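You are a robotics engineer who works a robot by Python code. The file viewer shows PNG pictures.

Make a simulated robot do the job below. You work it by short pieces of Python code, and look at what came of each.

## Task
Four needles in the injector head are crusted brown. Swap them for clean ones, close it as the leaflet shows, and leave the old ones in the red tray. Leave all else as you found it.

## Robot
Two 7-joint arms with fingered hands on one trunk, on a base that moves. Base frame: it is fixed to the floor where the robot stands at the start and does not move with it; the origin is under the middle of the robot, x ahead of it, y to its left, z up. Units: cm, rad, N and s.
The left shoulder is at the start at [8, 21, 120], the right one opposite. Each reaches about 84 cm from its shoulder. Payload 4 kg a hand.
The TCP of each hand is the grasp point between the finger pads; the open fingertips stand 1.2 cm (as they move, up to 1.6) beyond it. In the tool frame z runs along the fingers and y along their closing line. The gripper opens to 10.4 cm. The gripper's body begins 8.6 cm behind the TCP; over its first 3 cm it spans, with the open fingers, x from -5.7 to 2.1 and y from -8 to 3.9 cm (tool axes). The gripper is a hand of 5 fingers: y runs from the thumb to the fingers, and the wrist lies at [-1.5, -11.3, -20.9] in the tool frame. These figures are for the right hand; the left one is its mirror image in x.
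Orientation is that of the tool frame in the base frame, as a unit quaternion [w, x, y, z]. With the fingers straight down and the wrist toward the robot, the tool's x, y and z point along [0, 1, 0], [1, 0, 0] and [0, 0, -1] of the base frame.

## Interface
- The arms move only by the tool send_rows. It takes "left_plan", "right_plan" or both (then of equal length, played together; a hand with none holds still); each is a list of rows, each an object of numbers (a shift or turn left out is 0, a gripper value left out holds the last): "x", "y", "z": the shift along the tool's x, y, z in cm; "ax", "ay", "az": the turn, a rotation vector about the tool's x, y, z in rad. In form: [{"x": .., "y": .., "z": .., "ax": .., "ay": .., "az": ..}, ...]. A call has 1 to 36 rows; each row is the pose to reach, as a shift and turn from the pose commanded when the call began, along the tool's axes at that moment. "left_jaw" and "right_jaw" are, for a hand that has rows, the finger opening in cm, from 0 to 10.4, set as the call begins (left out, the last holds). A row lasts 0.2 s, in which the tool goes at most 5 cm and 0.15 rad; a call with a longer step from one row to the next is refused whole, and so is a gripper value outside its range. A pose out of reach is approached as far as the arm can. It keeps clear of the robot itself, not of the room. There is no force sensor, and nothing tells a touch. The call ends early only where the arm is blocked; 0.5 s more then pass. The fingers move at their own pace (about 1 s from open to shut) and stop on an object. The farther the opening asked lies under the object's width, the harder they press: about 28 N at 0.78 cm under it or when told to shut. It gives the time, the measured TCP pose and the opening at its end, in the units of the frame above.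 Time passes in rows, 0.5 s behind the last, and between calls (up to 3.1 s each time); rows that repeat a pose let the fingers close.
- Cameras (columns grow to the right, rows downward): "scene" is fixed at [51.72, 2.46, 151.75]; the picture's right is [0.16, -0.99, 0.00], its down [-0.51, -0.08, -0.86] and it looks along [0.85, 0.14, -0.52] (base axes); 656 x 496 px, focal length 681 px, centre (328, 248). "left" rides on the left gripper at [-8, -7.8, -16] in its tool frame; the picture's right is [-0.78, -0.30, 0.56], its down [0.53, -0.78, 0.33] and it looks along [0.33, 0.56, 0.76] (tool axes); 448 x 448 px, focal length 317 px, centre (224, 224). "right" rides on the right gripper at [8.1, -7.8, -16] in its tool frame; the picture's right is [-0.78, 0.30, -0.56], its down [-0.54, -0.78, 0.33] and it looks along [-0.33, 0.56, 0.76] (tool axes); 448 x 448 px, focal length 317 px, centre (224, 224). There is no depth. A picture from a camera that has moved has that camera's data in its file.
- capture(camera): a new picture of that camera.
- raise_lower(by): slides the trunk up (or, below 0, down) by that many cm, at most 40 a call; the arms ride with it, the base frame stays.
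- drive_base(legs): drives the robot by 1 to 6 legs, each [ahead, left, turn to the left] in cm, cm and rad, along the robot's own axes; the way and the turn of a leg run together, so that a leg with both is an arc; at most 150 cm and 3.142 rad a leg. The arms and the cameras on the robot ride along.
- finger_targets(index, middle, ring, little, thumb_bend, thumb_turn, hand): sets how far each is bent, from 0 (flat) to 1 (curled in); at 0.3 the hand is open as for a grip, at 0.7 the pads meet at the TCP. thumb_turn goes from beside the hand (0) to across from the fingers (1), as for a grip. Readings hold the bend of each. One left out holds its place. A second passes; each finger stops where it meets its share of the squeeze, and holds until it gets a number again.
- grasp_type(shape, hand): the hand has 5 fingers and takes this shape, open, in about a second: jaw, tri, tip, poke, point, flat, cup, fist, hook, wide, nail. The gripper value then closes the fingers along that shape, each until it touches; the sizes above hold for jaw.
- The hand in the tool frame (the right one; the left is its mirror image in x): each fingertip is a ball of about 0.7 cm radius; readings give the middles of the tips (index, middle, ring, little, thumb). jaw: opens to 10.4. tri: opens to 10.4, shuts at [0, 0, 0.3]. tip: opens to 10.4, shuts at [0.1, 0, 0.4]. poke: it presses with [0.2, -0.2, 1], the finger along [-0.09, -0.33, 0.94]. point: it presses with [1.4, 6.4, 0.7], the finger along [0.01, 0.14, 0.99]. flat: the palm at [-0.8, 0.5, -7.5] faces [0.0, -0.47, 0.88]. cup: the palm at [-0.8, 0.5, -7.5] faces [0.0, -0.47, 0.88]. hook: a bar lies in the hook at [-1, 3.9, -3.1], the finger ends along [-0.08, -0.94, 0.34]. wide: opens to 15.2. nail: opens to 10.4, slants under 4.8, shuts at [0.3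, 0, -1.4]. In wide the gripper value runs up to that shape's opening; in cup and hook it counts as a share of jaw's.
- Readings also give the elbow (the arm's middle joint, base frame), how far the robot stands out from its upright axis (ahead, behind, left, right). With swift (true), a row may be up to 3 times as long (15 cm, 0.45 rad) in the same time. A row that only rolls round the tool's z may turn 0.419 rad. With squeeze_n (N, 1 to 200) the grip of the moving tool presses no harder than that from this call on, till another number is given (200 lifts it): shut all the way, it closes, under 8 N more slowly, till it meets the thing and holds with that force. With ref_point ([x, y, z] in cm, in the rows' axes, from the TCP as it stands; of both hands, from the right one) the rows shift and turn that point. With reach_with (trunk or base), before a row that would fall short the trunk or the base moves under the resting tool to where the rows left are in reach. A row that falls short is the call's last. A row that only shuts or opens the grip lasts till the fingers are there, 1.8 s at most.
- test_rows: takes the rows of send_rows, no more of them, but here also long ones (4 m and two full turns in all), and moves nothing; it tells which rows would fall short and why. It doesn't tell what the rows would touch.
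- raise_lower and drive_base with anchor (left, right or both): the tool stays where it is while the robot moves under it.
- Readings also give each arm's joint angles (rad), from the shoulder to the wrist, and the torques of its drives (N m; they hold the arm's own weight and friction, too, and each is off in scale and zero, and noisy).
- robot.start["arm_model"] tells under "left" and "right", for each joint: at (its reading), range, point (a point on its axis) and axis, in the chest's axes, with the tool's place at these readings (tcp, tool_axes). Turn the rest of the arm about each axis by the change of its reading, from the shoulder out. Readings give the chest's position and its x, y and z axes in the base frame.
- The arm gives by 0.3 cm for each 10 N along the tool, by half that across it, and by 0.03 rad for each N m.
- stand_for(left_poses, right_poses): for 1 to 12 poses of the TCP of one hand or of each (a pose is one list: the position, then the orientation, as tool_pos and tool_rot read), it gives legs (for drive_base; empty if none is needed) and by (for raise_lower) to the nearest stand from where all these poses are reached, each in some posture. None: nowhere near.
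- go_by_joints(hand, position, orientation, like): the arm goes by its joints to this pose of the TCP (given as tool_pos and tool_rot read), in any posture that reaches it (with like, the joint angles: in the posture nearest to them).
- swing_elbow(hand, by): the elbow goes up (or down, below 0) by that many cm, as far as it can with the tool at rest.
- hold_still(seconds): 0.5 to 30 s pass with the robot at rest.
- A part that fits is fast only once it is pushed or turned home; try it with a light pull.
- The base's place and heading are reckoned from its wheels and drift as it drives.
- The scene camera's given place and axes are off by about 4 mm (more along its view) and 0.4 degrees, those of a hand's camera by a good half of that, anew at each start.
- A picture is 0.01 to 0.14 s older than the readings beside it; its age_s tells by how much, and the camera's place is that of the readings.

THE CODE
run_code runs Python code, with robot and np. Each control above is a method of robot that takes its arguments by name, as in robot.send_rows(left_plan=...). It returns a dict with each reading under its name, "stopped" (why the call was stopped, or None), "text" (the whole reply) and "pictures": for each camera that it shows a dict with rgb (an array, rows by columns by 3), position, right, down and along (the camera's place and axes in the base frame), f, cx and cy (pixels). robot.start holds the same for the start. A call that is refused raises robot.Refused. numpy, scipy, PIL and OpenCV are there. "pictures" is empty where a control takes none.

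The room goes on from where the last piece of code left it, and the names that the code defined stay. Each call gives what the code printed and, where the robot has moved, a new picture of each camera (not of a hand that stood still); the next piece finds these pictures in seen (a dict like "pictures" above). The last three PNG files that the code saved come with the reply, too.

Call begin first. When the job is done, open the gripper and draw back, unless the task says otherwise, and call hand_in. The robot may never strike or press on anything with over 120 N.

Request:
begin()

```text
The code runs in /workdir/runs/start0.
time_s: 0.0
left_tool_pos: [55.78, 20.12, 114.86]
left_tool_rot: [-0.001, 0.707, 0.707, 0.0]
left_opening: 10.34
left_shape: jaw
left_bend: [0.3, 0.3, 0.3, 0.3, 0.3, 0.97]
left_fingertips: [[-0.68, 5.72, 0.37], [1.1, 5.83, 0.42], [2.82, 5.94, -0.04], [4.31, 5.64, -1.92], [-0.05, -5.92, 0.17]]
left_joint angles: [0.403, 1.292, -0.504, 1.583, 0.593, -2.018, 0.403]
left_joint torques: [-0.15, 19.54, 3.72, 1.15, -0.13, 1.31, 0.14]
left_elbow: [33.86, 32.85, 109.92]
right_tool_pos: [55.78, -22.54, 110.26]
right_tool_rot: [-0.001, 0.708, 0.707, 0.0]
right_opening: 10.35
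right_shape: jaw
right_bend: [0.3, 0.3, 0.3, 0.3, 0.3, 0.97]
right_fingertips: [[0.56, 5.71, 0.25], [-1.14, 5.85, 0.46], [-2.77, 5.93, 0.0], [-4.34, 5.68, -1.84], [0.06, -5.95, 0.17]]
right_joint angles: [0.33, 1.086, -0.319, 1.644, 0.365, -2.002, 0.195]
right_joint torques: [0.24, 9.0, 1.03, 1.52, -0.08, 0.68, 0.05]
right_elbow: [31.91, -29.96, 104.35]
trunk travel left (down, up): [-57.5, 26.5]
robot x, y, heading: [0.06, 0.35, -0.003]
stands out: [63.4, 27.0, 40.0, 36.0]
chest position: [0.42, 0.01, 120.02]
chest axes: [[1.0, 0.0, -0.0032], [0.0, 1.0, 0.0], [0.0032, 0.0, 1.0]]
at 0 s; pictures: scene, right, left
```

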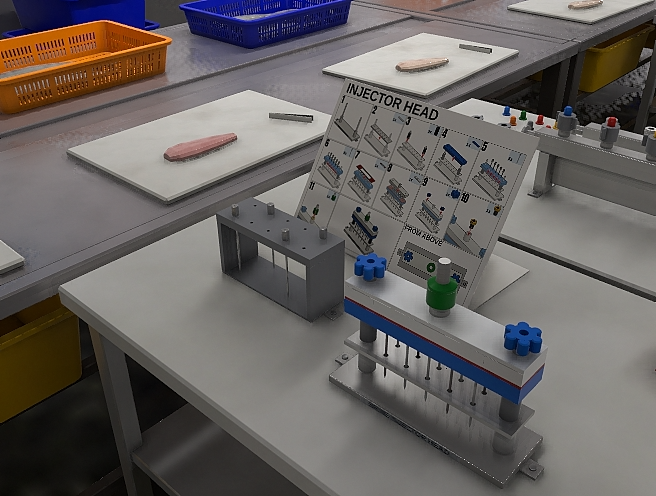

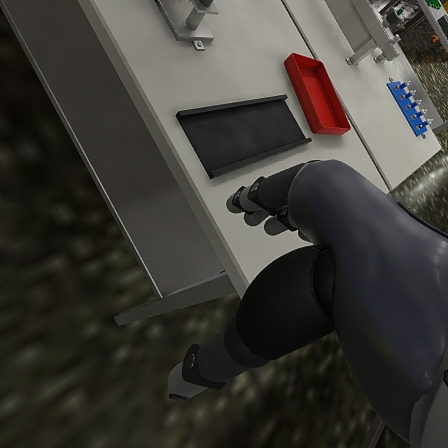

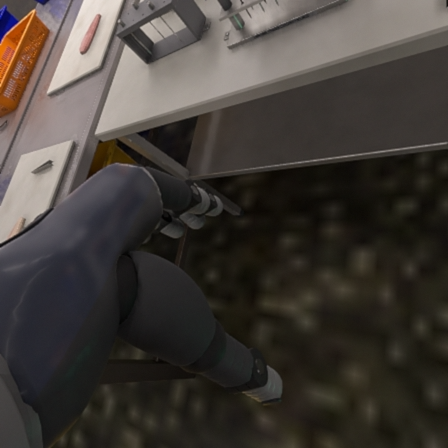

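```python
from PIL import Image
import json
P=robot.start['pictures']
print({k:{a:b for a,b in v.items() if a!='rgb'} for k,v in P.items()})
print(robot.start['arm_model'])
print([k for k in robot.start])
def crop(img,box,s,name):
    im=Image.fromarray(img).crop(box); im=im.resize((int(im.width*s),int(im.height*s)),Image.LANCZOS); im.save(name)
crop(P['scene']['rgb'],(290,70,550,320),5,'a.png')
crop(P['scene']['rgb'],(310,230,570,496),4,'b.png')
crop(P['scene']['rgb'],(200,180,370,340),5,'c.png')
```

```text
{'scene': {'position': array([ 51.72,   2.46, 151.75]), 'right': array([ 0.1595, -0.9872,  0.    ]), 'down': array([-0.5091, -0.0823, -0.8568]), 'along': array([ 0.8458,  0.1367, -0.5157]), 'f': 681.4, 'cx': 328.0, 'cy': 248.0, 'age_s': 0.034}, 'right': {'position': array([ 48.04, -14.53, 126.08]), 'right': array([ 0.2973, -0.7762,  0.5559]), 'down': array([-0.777 , -0.535 , -0.3316]), 'along': array([ 0.5548, -0.3334, -0.7622]), 'f': 317.2, 'cx': 224.0, 'cy': 224.0, 'age_s': 0.036}, 'left': {'position': array([ 47.8 ,  12.2 , 130.88]), 'right': array([-0.2973, -0.7755, -0.5569]), 'down': array([-0.7772,  0.5354, -0.3306]), 'along': array([ 0.5546,  0.3345, -0.762 ]), 'f': 317.2, 'cx': 224.0, 'cy': 224.0, 'age_s': 0.026}}
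{'left': {'at': [0.40387, 1.29137, -0.50475, 1.58319, 0.59306, -2.01708, 0.40387], 'range': [[-1.8675, 1.8675], [-1.15192, 2.16421], [-2.56563, 2.56563], [0.03491, 2.56563], [-2.86234, 2.86234], [-2.00713, 2.00713], [-3.00197, 3.00197]], 'point': [[7.6, 21.0, 7.03], [7.62, 21.0, 0.03], [15.58, 24.4, -2.42], [33.34, 33.03, -9.84], [35.38, 28.88, -1.19], [43.51, 21.65, 16.07], [47.75, 21.65, 10.5]], 'axis': [[-0.0032, 0.0, 1.0], [0.393, -0.9195, 0.0012], [-0.8847, -0.3778, 0.273], [0.2229, -0.8573, -0.4642], [-0.3983, 0.3545, -0.846], [-0.3125, -0.9196, -0.2382], [-0.6061, -0.0001, 0.7954]], 'slides': [False, False, False, False, False, False, False], 'tcp': [54.97, 20.15, -4.8], 'tool_axes': [[0.0, 1.0, 0.0001], [1.0, 0.0, 0.0053], [0.0053, 0.0001, -1.0]]}, 'right': {'at': [0.32917, 1.08612, -0.32027, 1.64323, 0.36512, -2.00207, 0.19513], 'range': [[-1.8675, 1.8675], [-1.15192, 2.16421], [-2.56563, 2.56563], [0.03491, 2.56563], [-2.86234, 2.86234], [-2.00713, 2.00713], [-3.00197, 3.00197]], 'point': [[7.6, -21.0, 7.03], [7.62, -21.0, 0.03], [15.17, -23.58, -4.14], [31.75, -29.89, -15.55], [34.37, -27.66, -6.37], [43.66, -24.09, 11.44], [47.91, -24.08, 5.87]], 'axis': [[0.0032, 0.0, -1.0], [-0.3232, -0.9463, -0.0011], [0.8388, -0.286, -0.4633], [-0.1689, -0.9456, 0.2779], [0.4555, 0.1752, 0.8728], [0.1544, -0.9811, 0.1164], [0.6061, 0.001, -0.7954]], 'slides': [False, False, False, False, False, False, False], 'tcp': [55.12, -22.56, -9.42], 'tool_axes': [[-0.0002, 1.0, 0.0011], [1.0, 0.0002, 0.0054], [0.0054, 0.0011, -1.0]]}}
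['stopped', 'text', 'time_s', 'left_tool_pos', 'left_tool_rot', 'left_opening', 'left_shape', 'left_bend', 'left_fingertips', 'left_joint angles', 'left_joint torques', 'left_elbow', 'right_tool_pos', 'right_tool_rot', 'right_opening', 'right_shape', 'right_bend', 'right_fingertips', 'right_joint angles', 'right_joint torques', 'right_elbow', 'trunk travel left (down, up)', 'robot x, y, heading', 'stands out', 'chest position', 'chest axes', 'pictures', 'arm_model']
at 0 s; pictures: a.png, b.png, c.png
```

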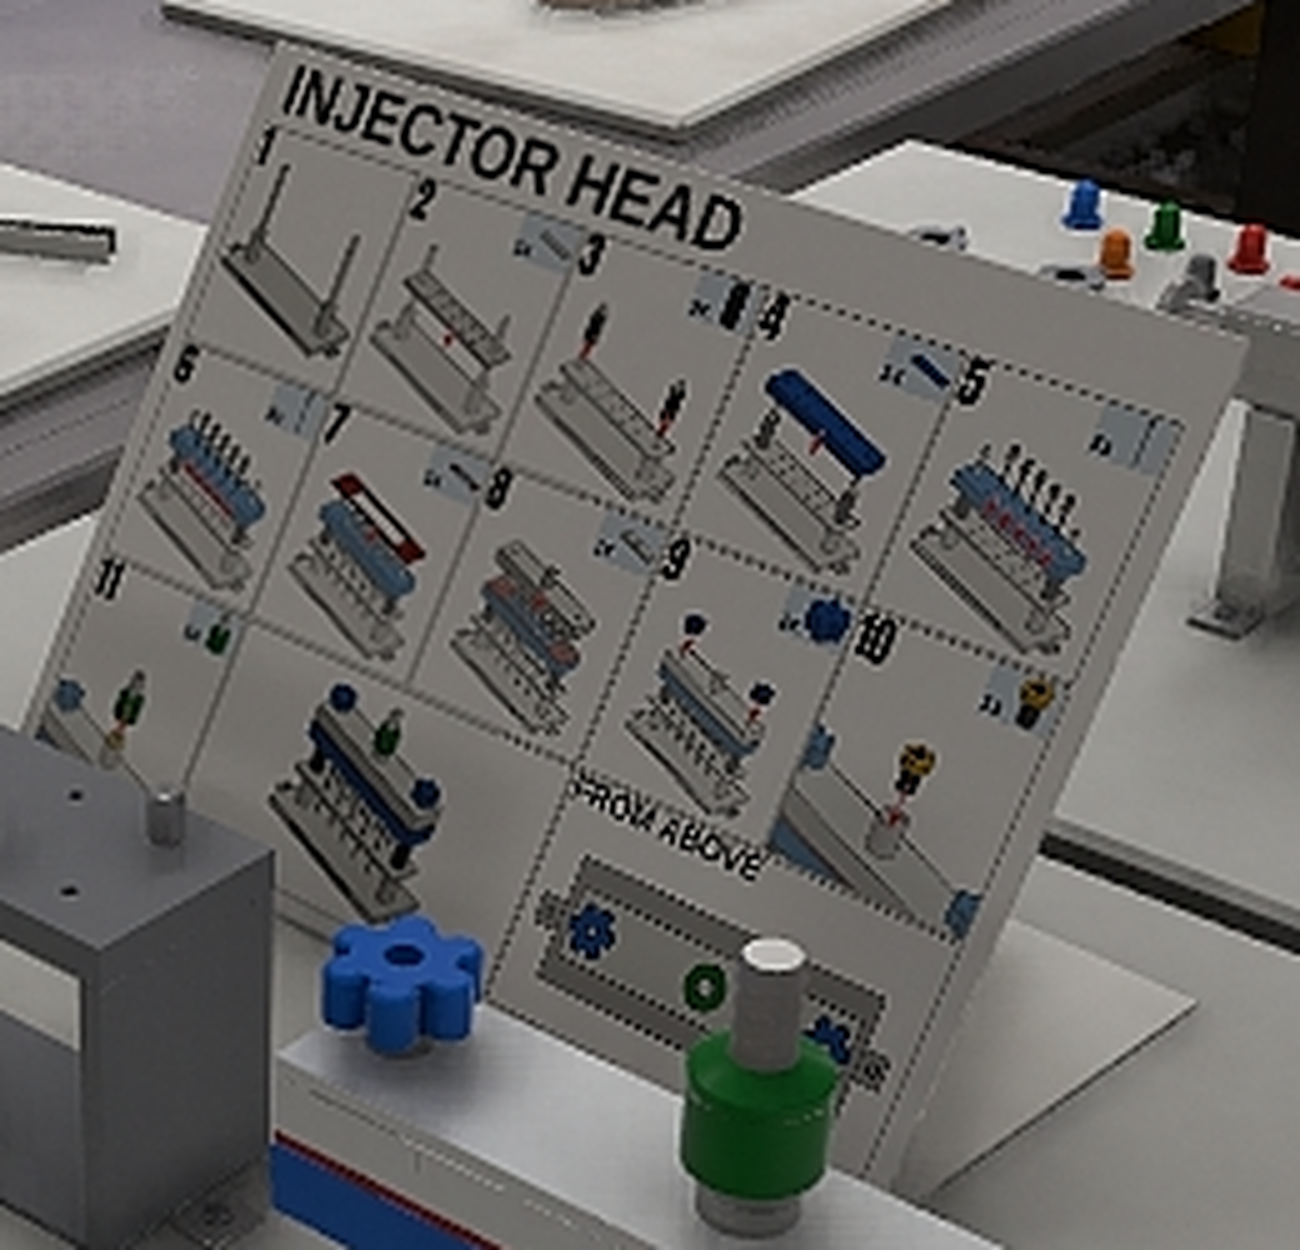

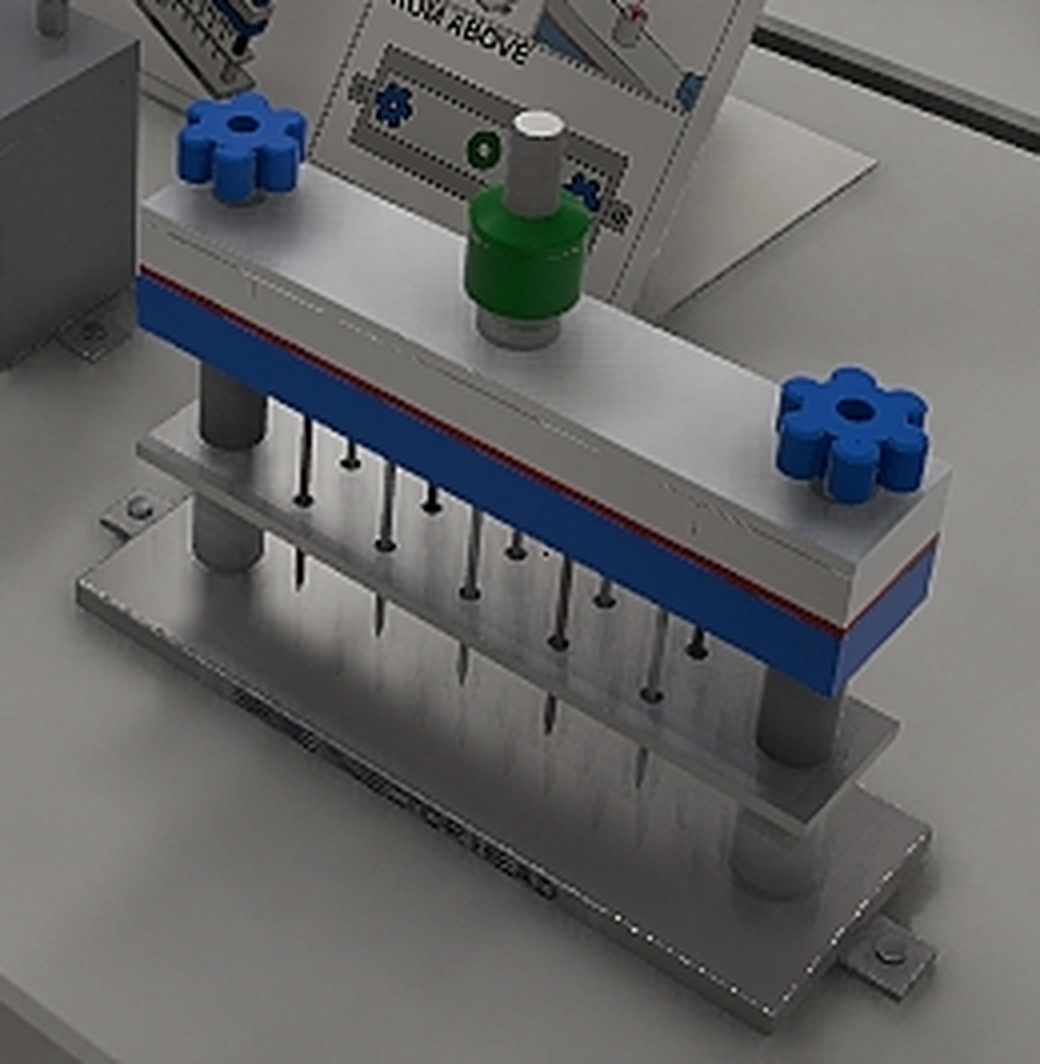

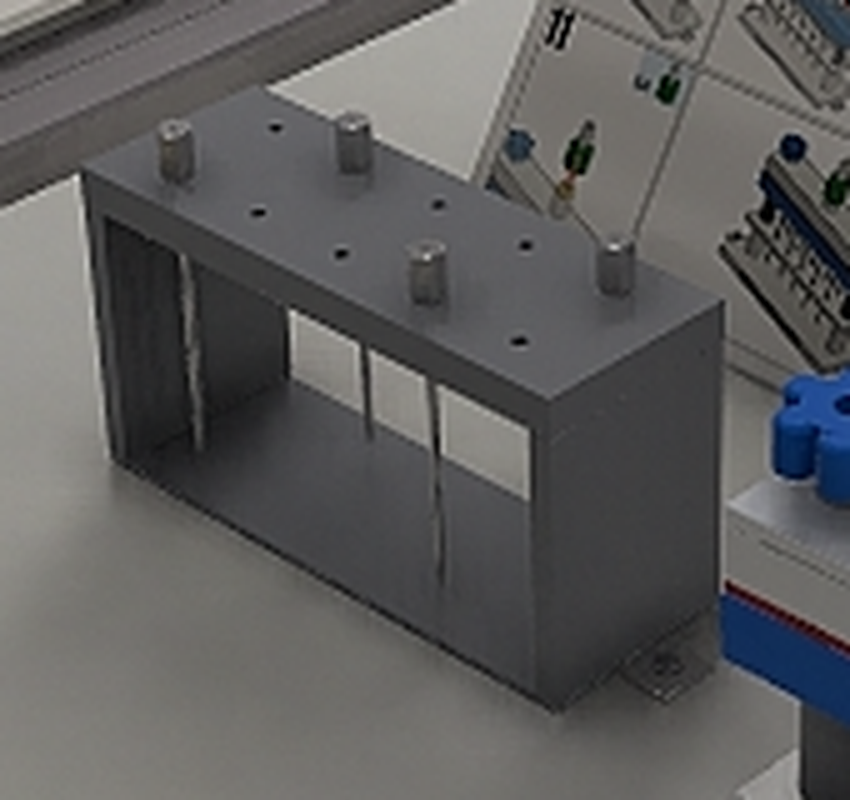

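```python
from scipy.spatial.transform import Rotation as Rot
import cv2
np.set_printoptions(precision=3,suppress=True,linewidth=150)
def ray(p,u,v):
    d=np.array(p['along'])+np.array(p['right'])*(u-p['cx'])/p['f']+np.array(p['down'])*(v-p['cy'])/p['f']
    return np.array(p['position'],float),d/np.linalg.norm(d)
def tri(*obs):
    A=np.zeros((3,3));b=np.zeros(3);R=[]
    for p,u,v in obs:
        o,d=ray(p,u,v);M=np.eye(3)-np.outer(d,d);A+=M;b+=M@o;R.append((o,M))
    x=np.linalg.solve(A,b)
    return x,[round(float(np.linalg.norm(M@(x-o))),2) for o,M in R]
def onz(p,u,v,z):
    o,d=ray(p,u,v);return o+d*(z-o[2])/d[2]
def proj(p,X):
    d=np.array(X,float)-p['position'];z=d@p['along']
    return np.array([p['cx']+p['f']*(d@p['right'])/z,p['cy']+p['f']*(d@p['down'])/z])
S0,R0,L0=P['scene'],P['right'],P['left']
print(tri((S0,533,468),(R0,199,44)))
print(tri((S0,58,288),(L0,96,134)))
print(tri((S0,311,321),(L0,199,40)))
crop(R0['rgb'],(140,0,448,200),4,'a.png')
crop(L0['rgb'],(80,0,380,150),4,'b.png')
```

```text
(array([112.37 , -12.787,  85.503]), [0.42, 0.42])
(array([139.967,  63.498,  85.313]), [0.28, 0.28])
(array([140.166,  19.714,  83.567]), [0.13, 0.13])
at 0 s; pictures: a.png, b.png
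```

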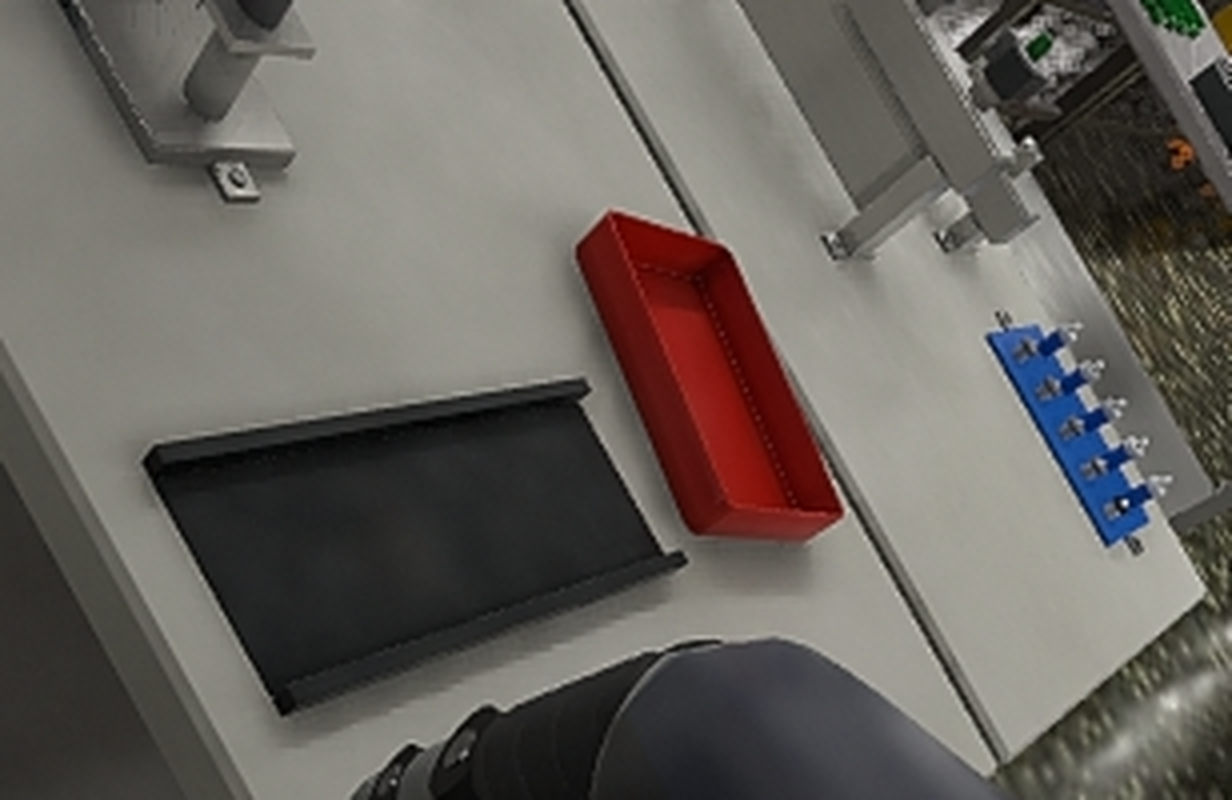

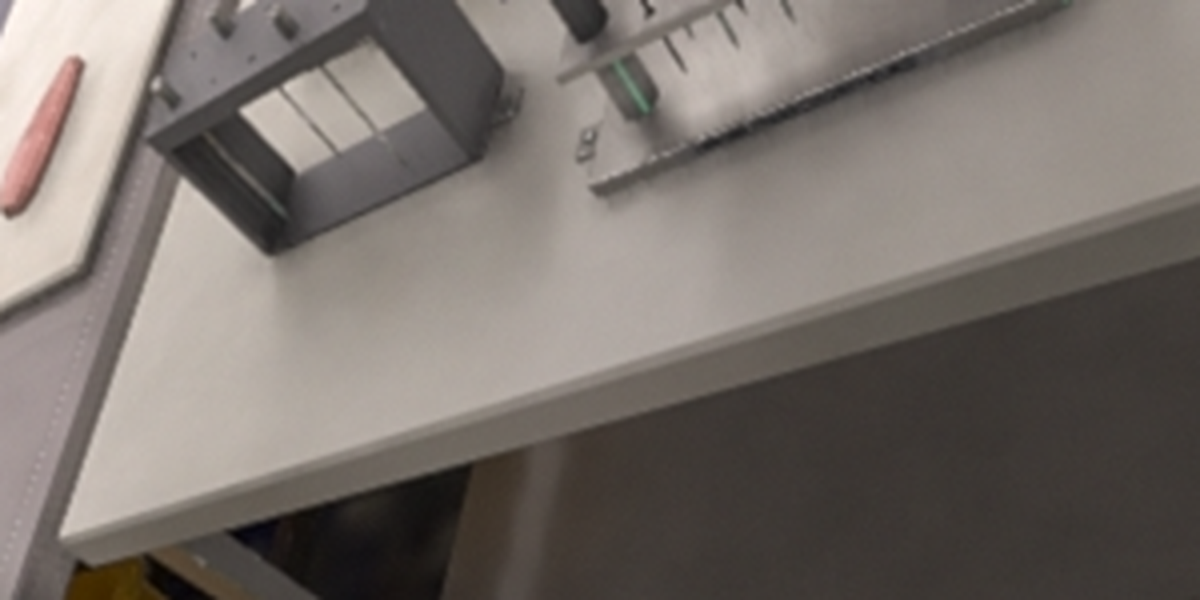

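```python
z=85
print('edge S',onz(S0,58,288,z),onz(S0,340,495,z), 'leftedge',onz(S0,230,207,z))
print('edge R',onz(R0,140,85,z),onz(R0,202,200,z),onz(R0,245,290,z),onz(R0,92,0,z))
print('edge L',onz(L0,96,134,z),onz(L0,380,47,z))
print('base corners',[onz(S0,310+a/4,230+b/4,z+1.2) for a,b in [(77,582),(770,1012),(930,830)]])
print('rack',[onz(S0,200+a/5,180+b/5,z) for a,b in [(112,458),(555,712),(718,610)]])
print('mat',[onz(R0,140+a/4,b/4,z) for a,b in [(150,475),(285,715),(683,570),(588,400)]])
print('tray',[onz(R0,140+a/4,b/4,z) for a,b in [(578,262),(695,533),(805,541)]])
print('leaflet',onz(S0,290+935/5,70+1190/5,z),onz(S0,290+1195/5,70+1000/5,z))
print('back edge',onz(R0,140+570/4,0,z),onz(R0,140+990/4,770/4,z))
```

```text
edge S [140.49   64.144  85.   ] [105.366   9.689  85.   ] leftedge [174.463  43.25   85.   ]
edge R [91.94  -8.799 85.   ] [ 79.444 -27.192  85.   ] [ 69.387 -40.185  85.   ] [101.044   5.346  85.   ]
edge L [140.402  63.466  85.   ] [93.177 -6.426 85.   ]
base corners [array([124.524,  14.046,  86.2  ]), array([109.179,  -9.216,  86.2  ]), array([117.309, -14.663,  86.2  ])]
rack [array([150.056,  37.567,  85.   ]), array([137.86 ,  19.151,  85.   ]), array([144.263,  14.764,  85.   ])]
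mat [array([ 91.1  , -16.887,  85.   ]), array([ 84.465, -27.116,  85.   ]), array([113.439, -46.474,  85.   ]), array([120.23 , -36.434,  85.   ])]
tray [array([131.775, -32.463,  85.   ]), array([117.405, -46.744,  85.   ]), array([126.146, -56.202,  85.   ])]
leaflet [146.101  -7.298  85.   ] [159.384 -16.847  85.   ]
back edge [159.869 -24.063  85.   ] [120.897 -77.659  85.   ]
at 0 s; pictures: none, as the robot has not moved
```

```python
TH=-0.594
U=np.array([np.cos(TH),np.sin(TH),0]);V=np.array([-np.sin(TH),np.cos(TH),0]);Z=np.array([0,0,1.])
RT=np.c_[U,V,Z]
def T2B(p): return RT@np.array(p,float)
def B2T(p): return RT.T@np.array(p,float)
last={}
def show(r,keys=('stopped','time_s','left_tool_pos','right_tool_pos','left_opening','right_opening','robot x, y, heading','stands out','trunk travel left (down, up)')):
    print({k:r.get(k) for k in keys})
r=robot.raise_lower(by=20);show(r)
r=robot.drive_base(legs=[[0,0,TH+0.003],[10,72,0]]);show(r)
print(r['text'])
```

```text
{'stopped': None, 'time_s': 3.0, 'left_tool_pos': [55.7, 20.15, 134.6], 'right_tool_pos': [55.9, -22.46, 130.16], 'left_opening': 10.34, 'right_opening': 10.35, 'robot x, y, heading': [0.06, 0.35, -0.003], 'stands out': [63.5, 27.0, 40.1, 35.9], 'trunk travel left (down, up)': [-77.5, 6.5]}
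{'stopped': None, 'time_s': 9.0, 'left_tool_pos': [105.47, 40.5, 134.84], 'right_tool_pos': [82.25, 4.51, 130.22], 'left_opening': 10.34, 'right_opening': 10.35, 'robot x, y, heading': [47.92, 54.38, -0.573], 'stands out': [63.5, 27.0, 39.9, 36.1], 'trunk travel left (down, up)': [-77.4, 6.6]}
time_s: 9.0
left_tool_pos: [105.47, 40.5, 134.84]
left_tool_rot: [-0.001, 0.878, 0.478, 0.0]
left_opening: 10.34
left_shape: jaw
left_bend: [0.3, 0.3, 0.3, 0.3, 0.3, 0.97]
left_fingertips: [[-0.68, 5.72, 0.37], [1.1, 5.83, 0.42], [2.82, 5.94, -0.04], [4.31, 5.64, -1.92], [-0.05, -5.92, 0.17]]
left_joint angles: [0.403, 1.295, -0.504, 1.583, 0.595, -2.021, 0.405]
left_joint torques: [-0.03, 19.37, 3.41, 0.79, -0.21, 1.5, 0.12]
left_elbow: [94.11, 63.14, 129.97]
right_tool_pos: [82.25, 4.51, 130.22]
right_tool_rot: [-0.001, 0.878, 0.478, 0.0]
right_opening: 10.35
right_shape: jaw
right_bend: [0.3, 0.3, 0.3, 0.3, 0.3, 0.97]
right_fingertips: [[0.56, 5.71, 0.25], [-1.14, 5.85, 0.46], [-2.77, 5.93, 0.0], [-4.34, 5.68, -1.84], [0.06, -5.95, 0.17]]
right_joint angles: [0.328, 1.091, -0.318, 1.641, 0.365, -2.005, 0.195]
right_joint torques: [-0.09, 9.39, 1.03, 1.41, -0.05, 0.7, 0.04]
right_elbow: [58.23, 11.57, 124.37]
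trunk travel left (down, up): [-77.4, 6.6]
robot x, y, heading: [47.92, 54.38, -0.573]
stands out: [63.5, 27.0, 39.9, 36.1]
chest position: [48.26, 53.48, 139.79]
chest axes: [[0.8395, -0.5434, -0.0031], [0.5434, 0.8395, 0.0009], [0.0021, -0.0025, 1.0]]
at 9 s; pictures: scene, right, left
```

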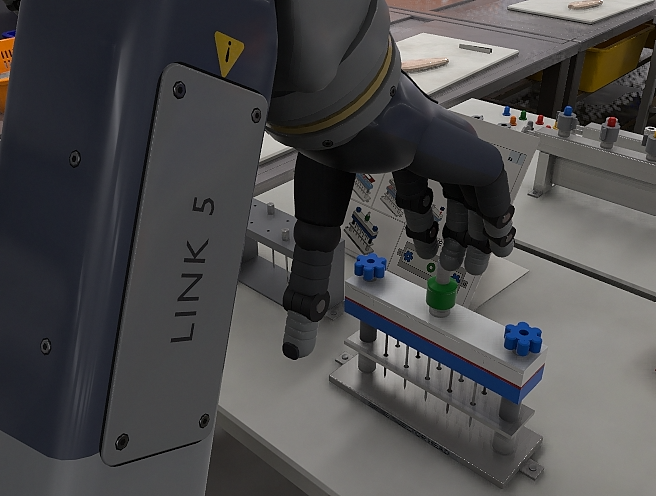

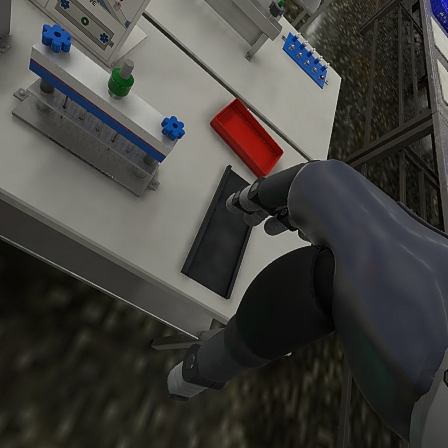

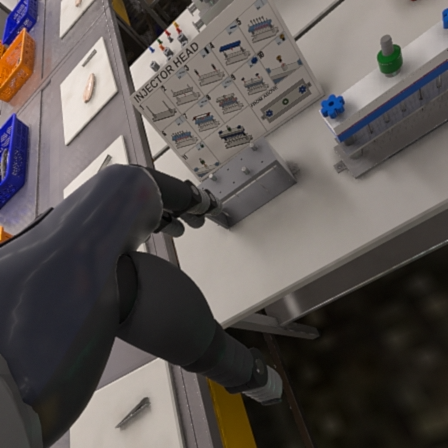

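```python
Sa=dict(seen)
print(tri((seen['left'],333,103),(seen['right'],56,36)), tri((seen['left'],333,103),(S0,371,260)), tri((seen['right'],174,127),(S0,523,332)))
r=robot.drive_base(legs=[[0,0,-0.02],[37,0,0]]);show(r)
print(B2T([*r['robot x, y, heading'][:2],0]))
```

```text
(array([125.281,   9.024, 104.883]), [0.0, 0.0]) (array([125.271,   8.992, 105.341]), [0.32, 0.32]) (array([113.312,  -8.998, 105.328]), [0.25, 0.25])
{'stopped': None, 'time_s': 12.8, 'left_tool_pos': [136.87, 19.52, 134.8], 'right_tool_pos': [113.59, -16.42, 130.16], 'left_opening': 10.34, 'right_opening': 10.35, 'robot x, y, heading': [79.06, 32.81, -0.575], 'stands out': [63.6, 27.0, 40.0, 36.0], 'trunk travel left (down, up)': [-77.4, 6.6]}
[47.155 71.438  0.   ]
at 13 s; pictures: scene, right, left
```

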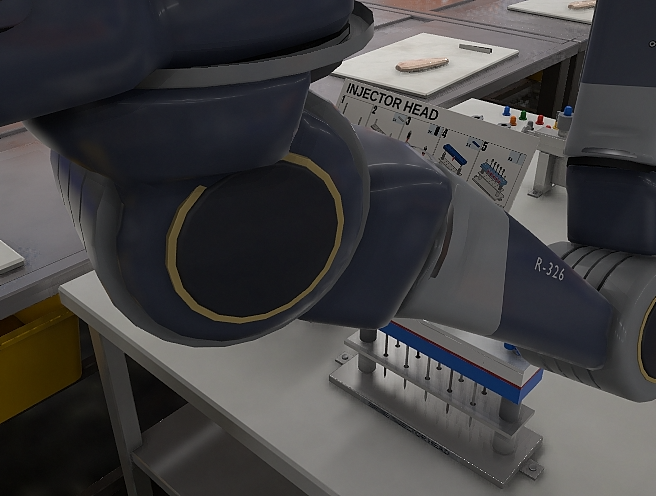

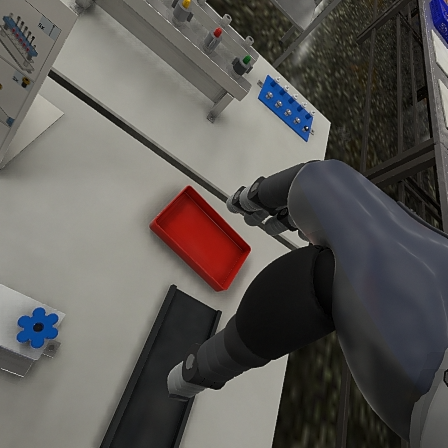

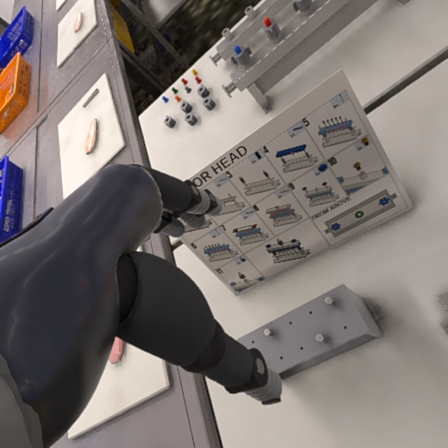

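```python
RD=np.array([[0,1,0],[1,0,0],[0,0,-1.]]).T
def q2R(q): return Rot.from_quat([q[1],q[2],q[3],q[0]]).as_matrix()
def R2q(R):
    q=Rot.from_matrix(R).as_quat();return [float(q[3]),float(q[0]),float(q[1]),float(q[2])]
def rz(a): return Rot.from_euler('z',a,degrees=True).as_matrix()
def ry(a): return Rot.from_euler('y',a,degrees=True).as_matrix()
def rx(a): return Rot.from_euler('x',a,degrees=True).as_matrix()
def ori(yaw=0,pitch=0,roll=0): return rz(yaw)@ry(-pitch)@rx(roll)@RD
st={'r':r}
cmd={}
def meas(h,r=None):
    r=r or st['r'];return B2T(r[h+'_tool_pos']),RT.T@q2R(r[h+'_tool_rot'])
def sync(h=None):
    for k in ([h] if h else ['left','right']): cmd[k]=meas(k)
sync()
def toT(p):
    q=dict(p)
    for k in ('position','right','down','along'): q[k]=B2T(p[k])
    for k in ('right','down','along'): q[k]=q[k]/np.linalg.norm(q[k])
    return q
def cap(c):
    r=robot.capture(camera=c)
    if 'left_tool_pos' in r: st['r']=r
    p=toT(r['pictures'][c]);p['L']=meas('left');p['R']=meas('right');p['cam']=c
    return p
def rel(h,pos,R,base=None):
    p0,R0_=base or cmd[h];d=R0_.T@(np.array(pos,float)-p0);a=Rot.from_matrix(R0_.T@R).as_rotvec()
    return dict(x=float(d[0]),y=float(d[1]),z=float(d[2]),ax=float(a[0]),ay=float(a[1]),az=float(a[2]))
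def interp(p0,R0_,p1,R1,step=3.,astep=0.12,n=None):
    p1=np.array(p1,float);a=Rot.from_matrix(R0_.T@R1).as_rotvec()
    n=n or max(1,int(np.ceil(max(np.linalg.norm(p1-p0)/step,np.linalg.norm(a)/astep))))
    return [(p0+(p1-p0)*k/n,R0_@Rot.from_rotvec(a*k/n).as_matrix()) for k in range(1,n+1)]
def play(h,poses,jaw=None,sq=None,quiet=False,**kw):
    for i in range(0,len(poses),36):
        ch=poses[i:i+36];args={h+'_plan':[rel(h,p,R) for p,R in ch]}
        if jaw is not None and i==0: args[h+'_jaw']=float(jaw)
        if sq is not None: args['squeeze_n']=sq
        r=robot.send_rows(**args,**kw);st['r']=r;cmd[h]=ch[-1]
        p,R=meas(h);e=p-cmd[h][0];ea=np.linalg.norm(Rot.from_matrix(R.T@cmd[h][1]).as_rotvec())
        if r['stopped']:
            print('STOPPED',r['stopped'],p,e,ea);sync(h);return False
    if not quiet: print(h,'at',p,'err',e,round(ea,3),'open',r[h+'_opening'],'t',r['time_s'])
    return True
def mv(h,pos=None,R=None,jaw=None,sq=None,step=3.,astep=0.12,hold=0,quiet=False,**kw):
    p0,R0_=cmd[h];pos=p0 if pos is None else pos;R=R0_ if R is None else R
    ps=interp(p0,R0_,pos,R,step,astep);ps+=[ps[-1]]*hold
    return play(h,ps,jaw,sq,quiet,**kw)
def dmv(h,d,**kw): return mv(h,cmd[h][0]+np.array(d,float),**kw)
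def test(h,poses):
    r=robot.test_rows(**{h+'_plan':[rel(h,p,R) for p,R in poses]});return r['text']
CAM={'left':dict(p=np.array([-8,-7.8,-16.]),right=[-0.78,-0.30,0.56],down=[0.53,-0.78,0.33],along=[0.33,0.56,0.76])}
CAM={}
for h in ('left','right'):
    pp=toT(seen[h]);p,R=meas(h)
    CAM[h]=(R.T@(pp['position']-p),R.T@np.c_[pp['right'],pp['down'],pp['along']]);print(CAM[h])
print(cmd)
Sb={k:toT(v) for k,v in seen.items()}
Sa_={k:toT(v) for k,v in Sa.items()}
ST=toT(S0)
print('leaflet corners',tri((Sb['left'],343,70),(ST,539,138)),tri((Sb['left'],412,208),(Sa_['left'],324,95)))
print('knob',tri((Sb['right'],38,327),(Sa_['right'],174,127)),tri((Sb['right'],38,327),(ST,523,332)))
print(onz(ST,346,78,113),tri((Sa_['left'],131,94),(ST,346,78)))
```

```text
(array([ -8.211,  -7.885, -15.892]), array([[-0.776,  0.534,  0.336],
       [-0.295, -0.779,  0.554],
       [ 0.557,  0.33 ,  0.762]]))
(array([  8.187,  -7.875, -15.847]), array([[-0.776, -0.535, -0.334],
       [ 0.296, -0.777,  0.556],
       [-0.557,  0.332,  0.761]]))
{'left': (array([102.5 ,  92.78, 134.8 ]), array([[-0.015,  1.   , -0.003],
       [ 1.   ,  0.015, -0.001],
       [-0.001, -0.003, -1.   ]])), 'right': (array([103.323,  49.967, 130.16 ]), array([[-0.018,  1.   , -0.004],
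       [ 1.   ,  0.018,  0.002],
       [ 0.002, -0.004, -1.   ]]))}
leaflet corners (array([134.197,  74.561, 112.315]), [0.49, 0.49]) (array([119.843,  75.529,  86.055]), [0.21, 0.21])
knob (array([ 99.795,  56.138, 104.127]), [0.15, 0.15]) (array([ 99.744,  56.251, 104.95 ]), [0.08, 0.08])
[135.972 115.11  113.   ] (array([134.14 , 113.568, 113.579]), [0.16, 0.16])
at 13 s; pictures: none, as the robot has not moved
```

```python
def campose(h,X,R,uv,dist):
    pc,Rc=CAM[h];d=np.array([(uv[0]-224)/317.2,(uv[1]-224)/317.2,1]);d/=np.linalg.norm(d)
    return np.array(X,float)-R@Rc@d*dist-R@pc
def upright(p,s=2,box=None):
    # turn the picture so that world-up is up
    up=np.array([p['right'][2],p['down'][2]]);ang=np.degrees(np.arctan2(up[0],-up[1]))
    im=Image.fromarray(p['rgb'])
    if box: im=im.crop(box)
    im=im.resize((int(im.width*s),int(im.height*s)),Image.LANCZOS)
    return im.rotate(ang,Image.BICUBIC,expand=True)
R=ori(-20,10)
p=campose('left',[127,90,101],R,(290,140),30);print(p, p+R@CAM['left'][0])
print(test('left',[(p,R)]))
```

```text
[117.334 101.243 105.401] [104.635  97.127 119.682]
every row is in reach
left fingertips at the last pose, as now bent (base frame): [[156.6, 13.3, 106.2], [158.1, 14.3, 106.1], [159.5, 15.2, 106.5], [160.3, 16.6, 108.3], [150.3, 23.0, 104.3]]
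at 13 s; pictures: scene
```

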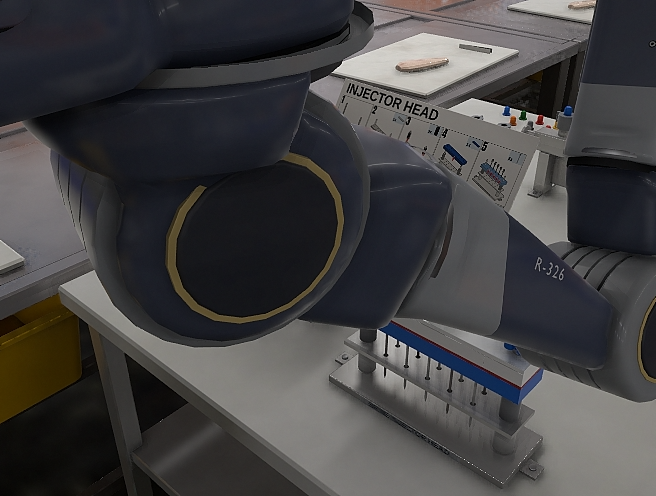

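```python
mv('left',p+[-1,0,3],R)
a=cap('left');upright(a,3,(100,0,448,330)).save('a.png')
```

```text
left at [116.074 101.199 108.51 ] err [-0.26  -0.045  0.109] 0.006 open 10.34 t 16.1
at 16 s; pictures: scene, left, a.png
```

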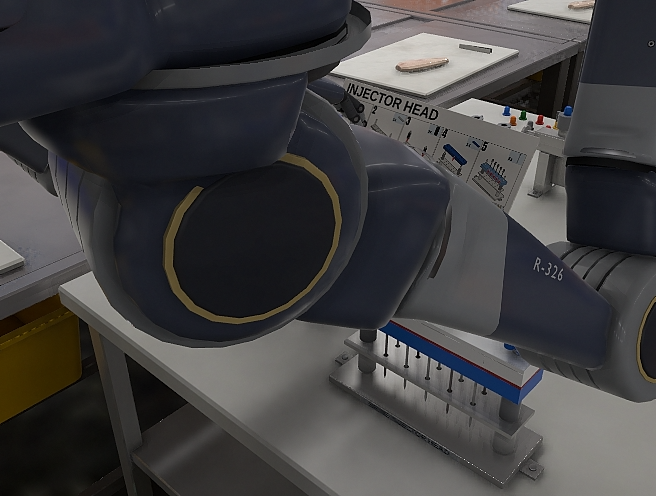

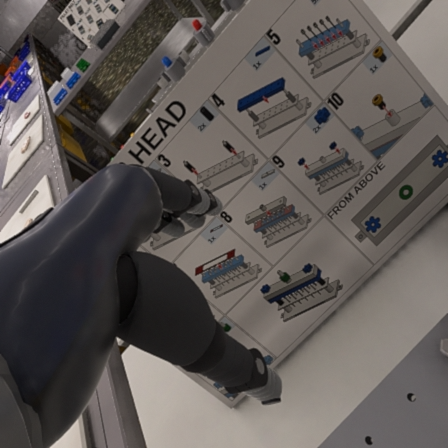

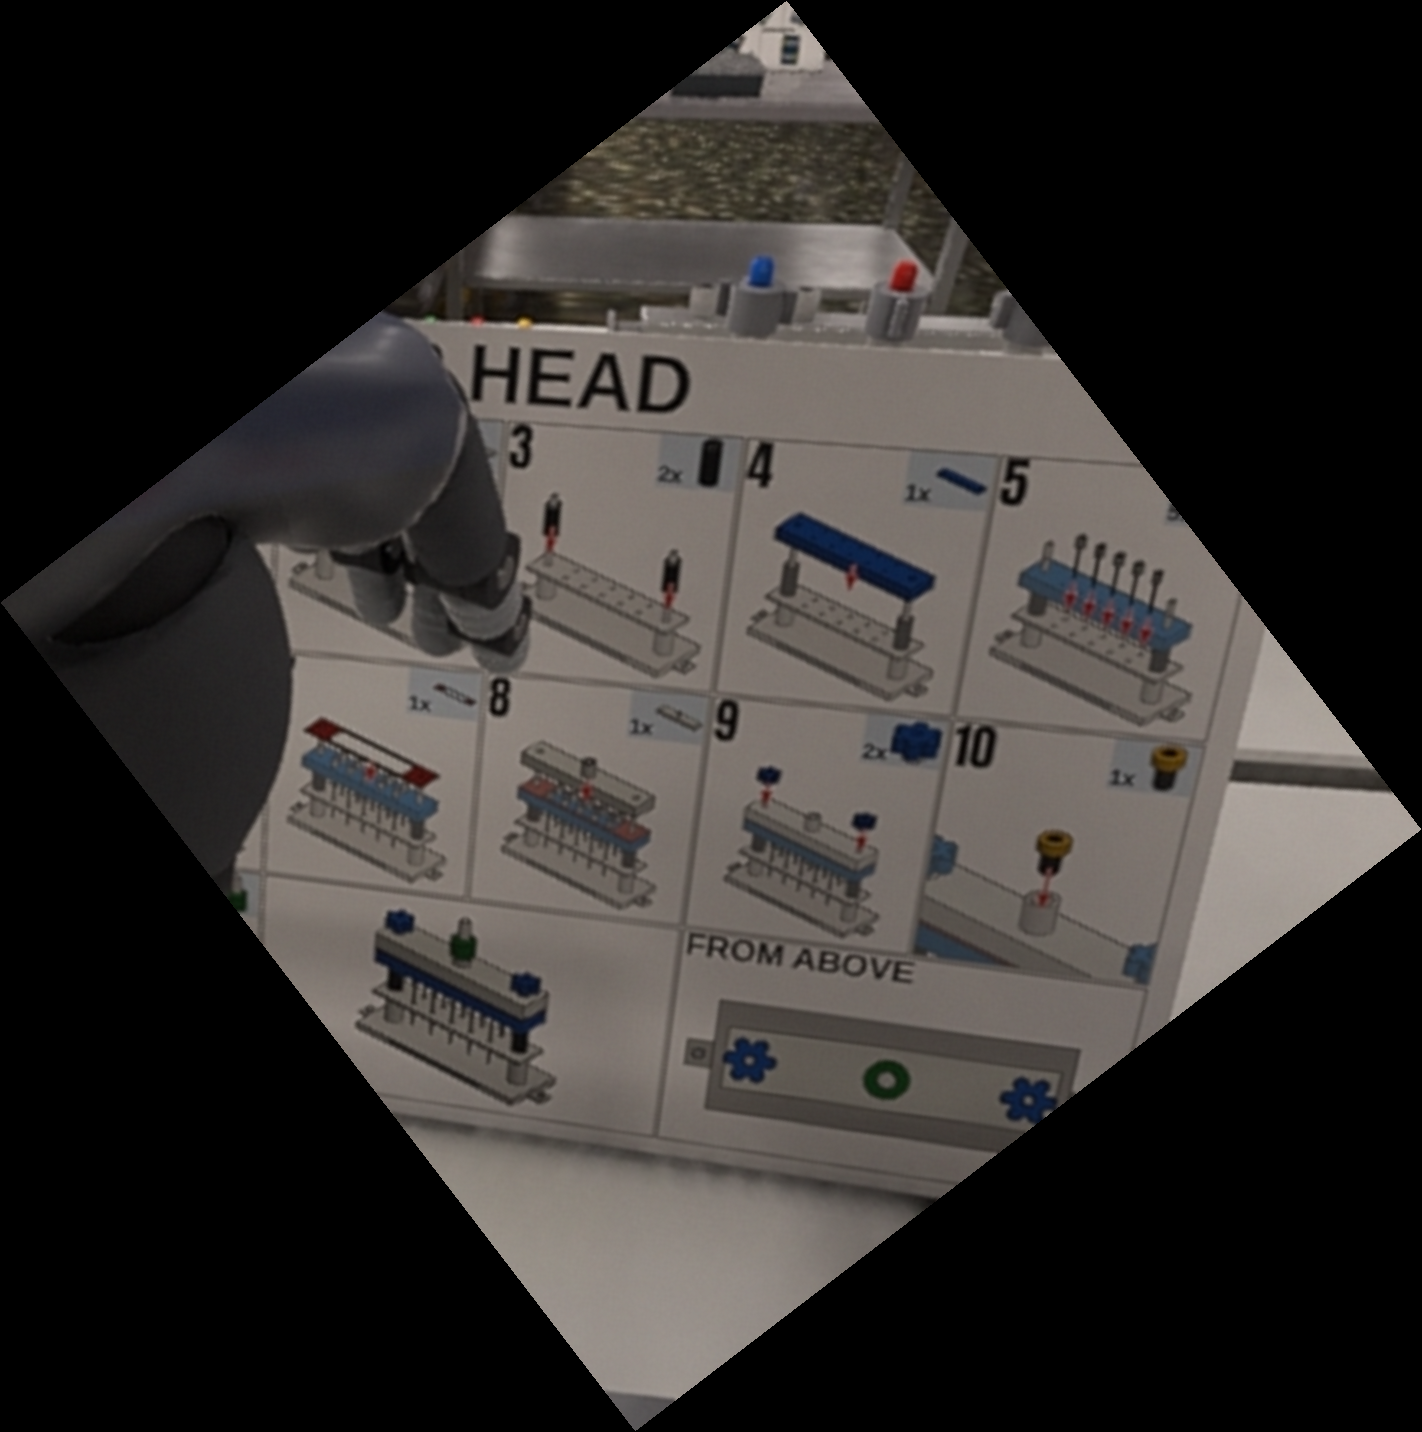

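```python
from PIL import ImageDraw
def view(p,X,w=20,size=(900,700),up=(0,0,1),gain=1.0):
    o=np.array(p['position'],float);a=np.array(X,float)-o;D=np.linalg.norm(a);a/=D
    r_=np.cross(a,np.array(up,float));r_/=np.linalg.norm(r_);d=np.cross(a,r_)
    f=size[0]*D/w
    q=dict(position=o,right=r_,down=d,along=a,f=f,cx=size[0]/2,cy=size[1]/2)
    Kq=np.array([[f,0,q['cx']],[0,f,q['cy']],[0,0,1]]);Kp=np.array([[p['f'],0,p['cx']-PO],[0,p['f'],p['cy']-PO],[0,0,1]])
    H=Kp@np.c_[p['right'],p['down'],p['along']].T@np.c_[r_,d,a]@np.linalg.inv(Kq)
    im=cv2.warpPerspective(p['rgb'],H,size,flags=cv2.INTER_CUBIC|cv2.WARP_INVERSE_MAP)
    q['rgb']=np.clip(im.astype(float)*gain,0,255).astype(np.uint8);q['H']=H;q['src']=p
    return q
PO=0.5
def draw(q,pts=(),lines=(),ticks=True):
    im=Image.fromarray(q['rgb']);D=ImageDraw.Draw(im)
    if ticks:
        for x in range(0,im.width,100): D.line([x,0,x,8],fill=(255,255,0));D.text((x+2,8),str(x),fill=(255,255,0))
        for y in range(100,im.height,100): D.line([0,y,8,y],fill=(255,255,0));D.text((10,y-5),str(y),fill=(255,255,0))
    for X in pts:
        u,v=proj(q,X);D.line([u-5,v,u+5,v],fill=(0,255,0));D.line([u,v-5,u,v+5],fill=(0,255,0))
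    for L in lines:
        D.line([tuple(proj(q,X)) for X in L],fill=(255,0,255))
    return im
def save(name,*ims):
    W=sum(i.width for i in ims);H=max(i.height for i in ims);o=Image.new('RGB',(W,H));x=0
    for i in ims:o.paste(i,(x,0));x+=i.width
    o.save(name)
HC=np.array([100,67.3,98.])
RL=ori(-45,15);pl=campose('left',HC,RL,(310,150),36);print(pl,pl+RL@CAM['left'][0])
RR=ori(45,15);pr=campose('right',HC,RR,(138,150),36);print(pr,pr+RR@CAM['right'][0])
print(test('left',[(cmd['left'][0]+[-5,0,10],cmd['left'][1]),(pl,RL)]))
print(test('right',[(pr,RR)]))
```

```text
[ 93.714  85.132 106.312] [ 79.614  87.62  119.622]
[ 93.704  49.391 106.299] [ 79.637  46.901 119.568]
every row is in reach
left fingertips at the last pose, as now bent (base frame): [[125.6, 12.5, 107.6], [127.3, 12.7, 107.5], [129.0, 13.0, 107.9], [130.3, 14.1, 109.7], [124.0, 23.7, 104.6]]
every row is in reach
right fingertips at the last pose, as now bent (base frame): [[110.7, -9.8, 107.6], [111.2, -11.4, 107.5], [111.4, -13.1, 107.9], [111.0, -14.7, 109.7], [99.7, -12.5, 104.7]]
at 16 s; pictures: scene
```

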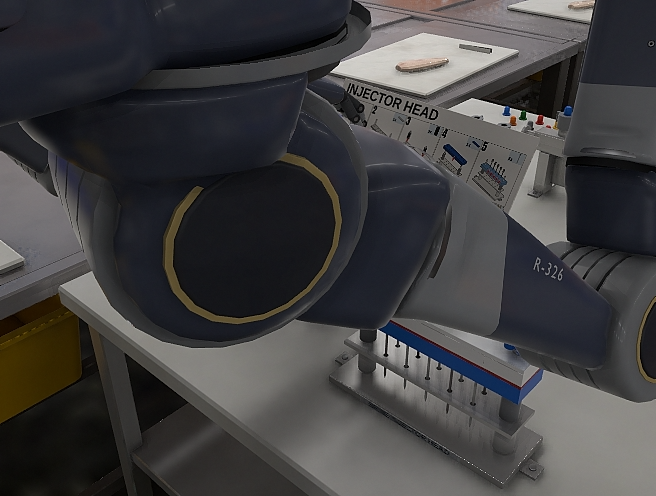

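```python
dmv('left',[-5,0,8]);mv('left',pl+[-4,1,3],RL)
mv('right',pr+[-4,-1,3],RR)
a1=cap('left');b1=cap('right')
qa=view(a1,HC,36,(1000,900));qb=view(b1,HC,36,(1000,900))
save('a.png',draw(qa));save('b.png',draw(qb))
```

```text
left at [111.045 101.229 116.64 ] err [-0.289 -0.014  0.239] 0.007 open 10.34 t 17.2
left at [ 89.385  86.131 109.51 ] err [-0.329 -0.002  0.198] 0.003 open 10.34 t 20.2
right at [ 89.649  48.648 109.27 ] err [-0.055  0.257 -0.029] 0.01 open 10.35 t 22.5
at 22 s; pictures: scene, right, left, a.png, b.png
```

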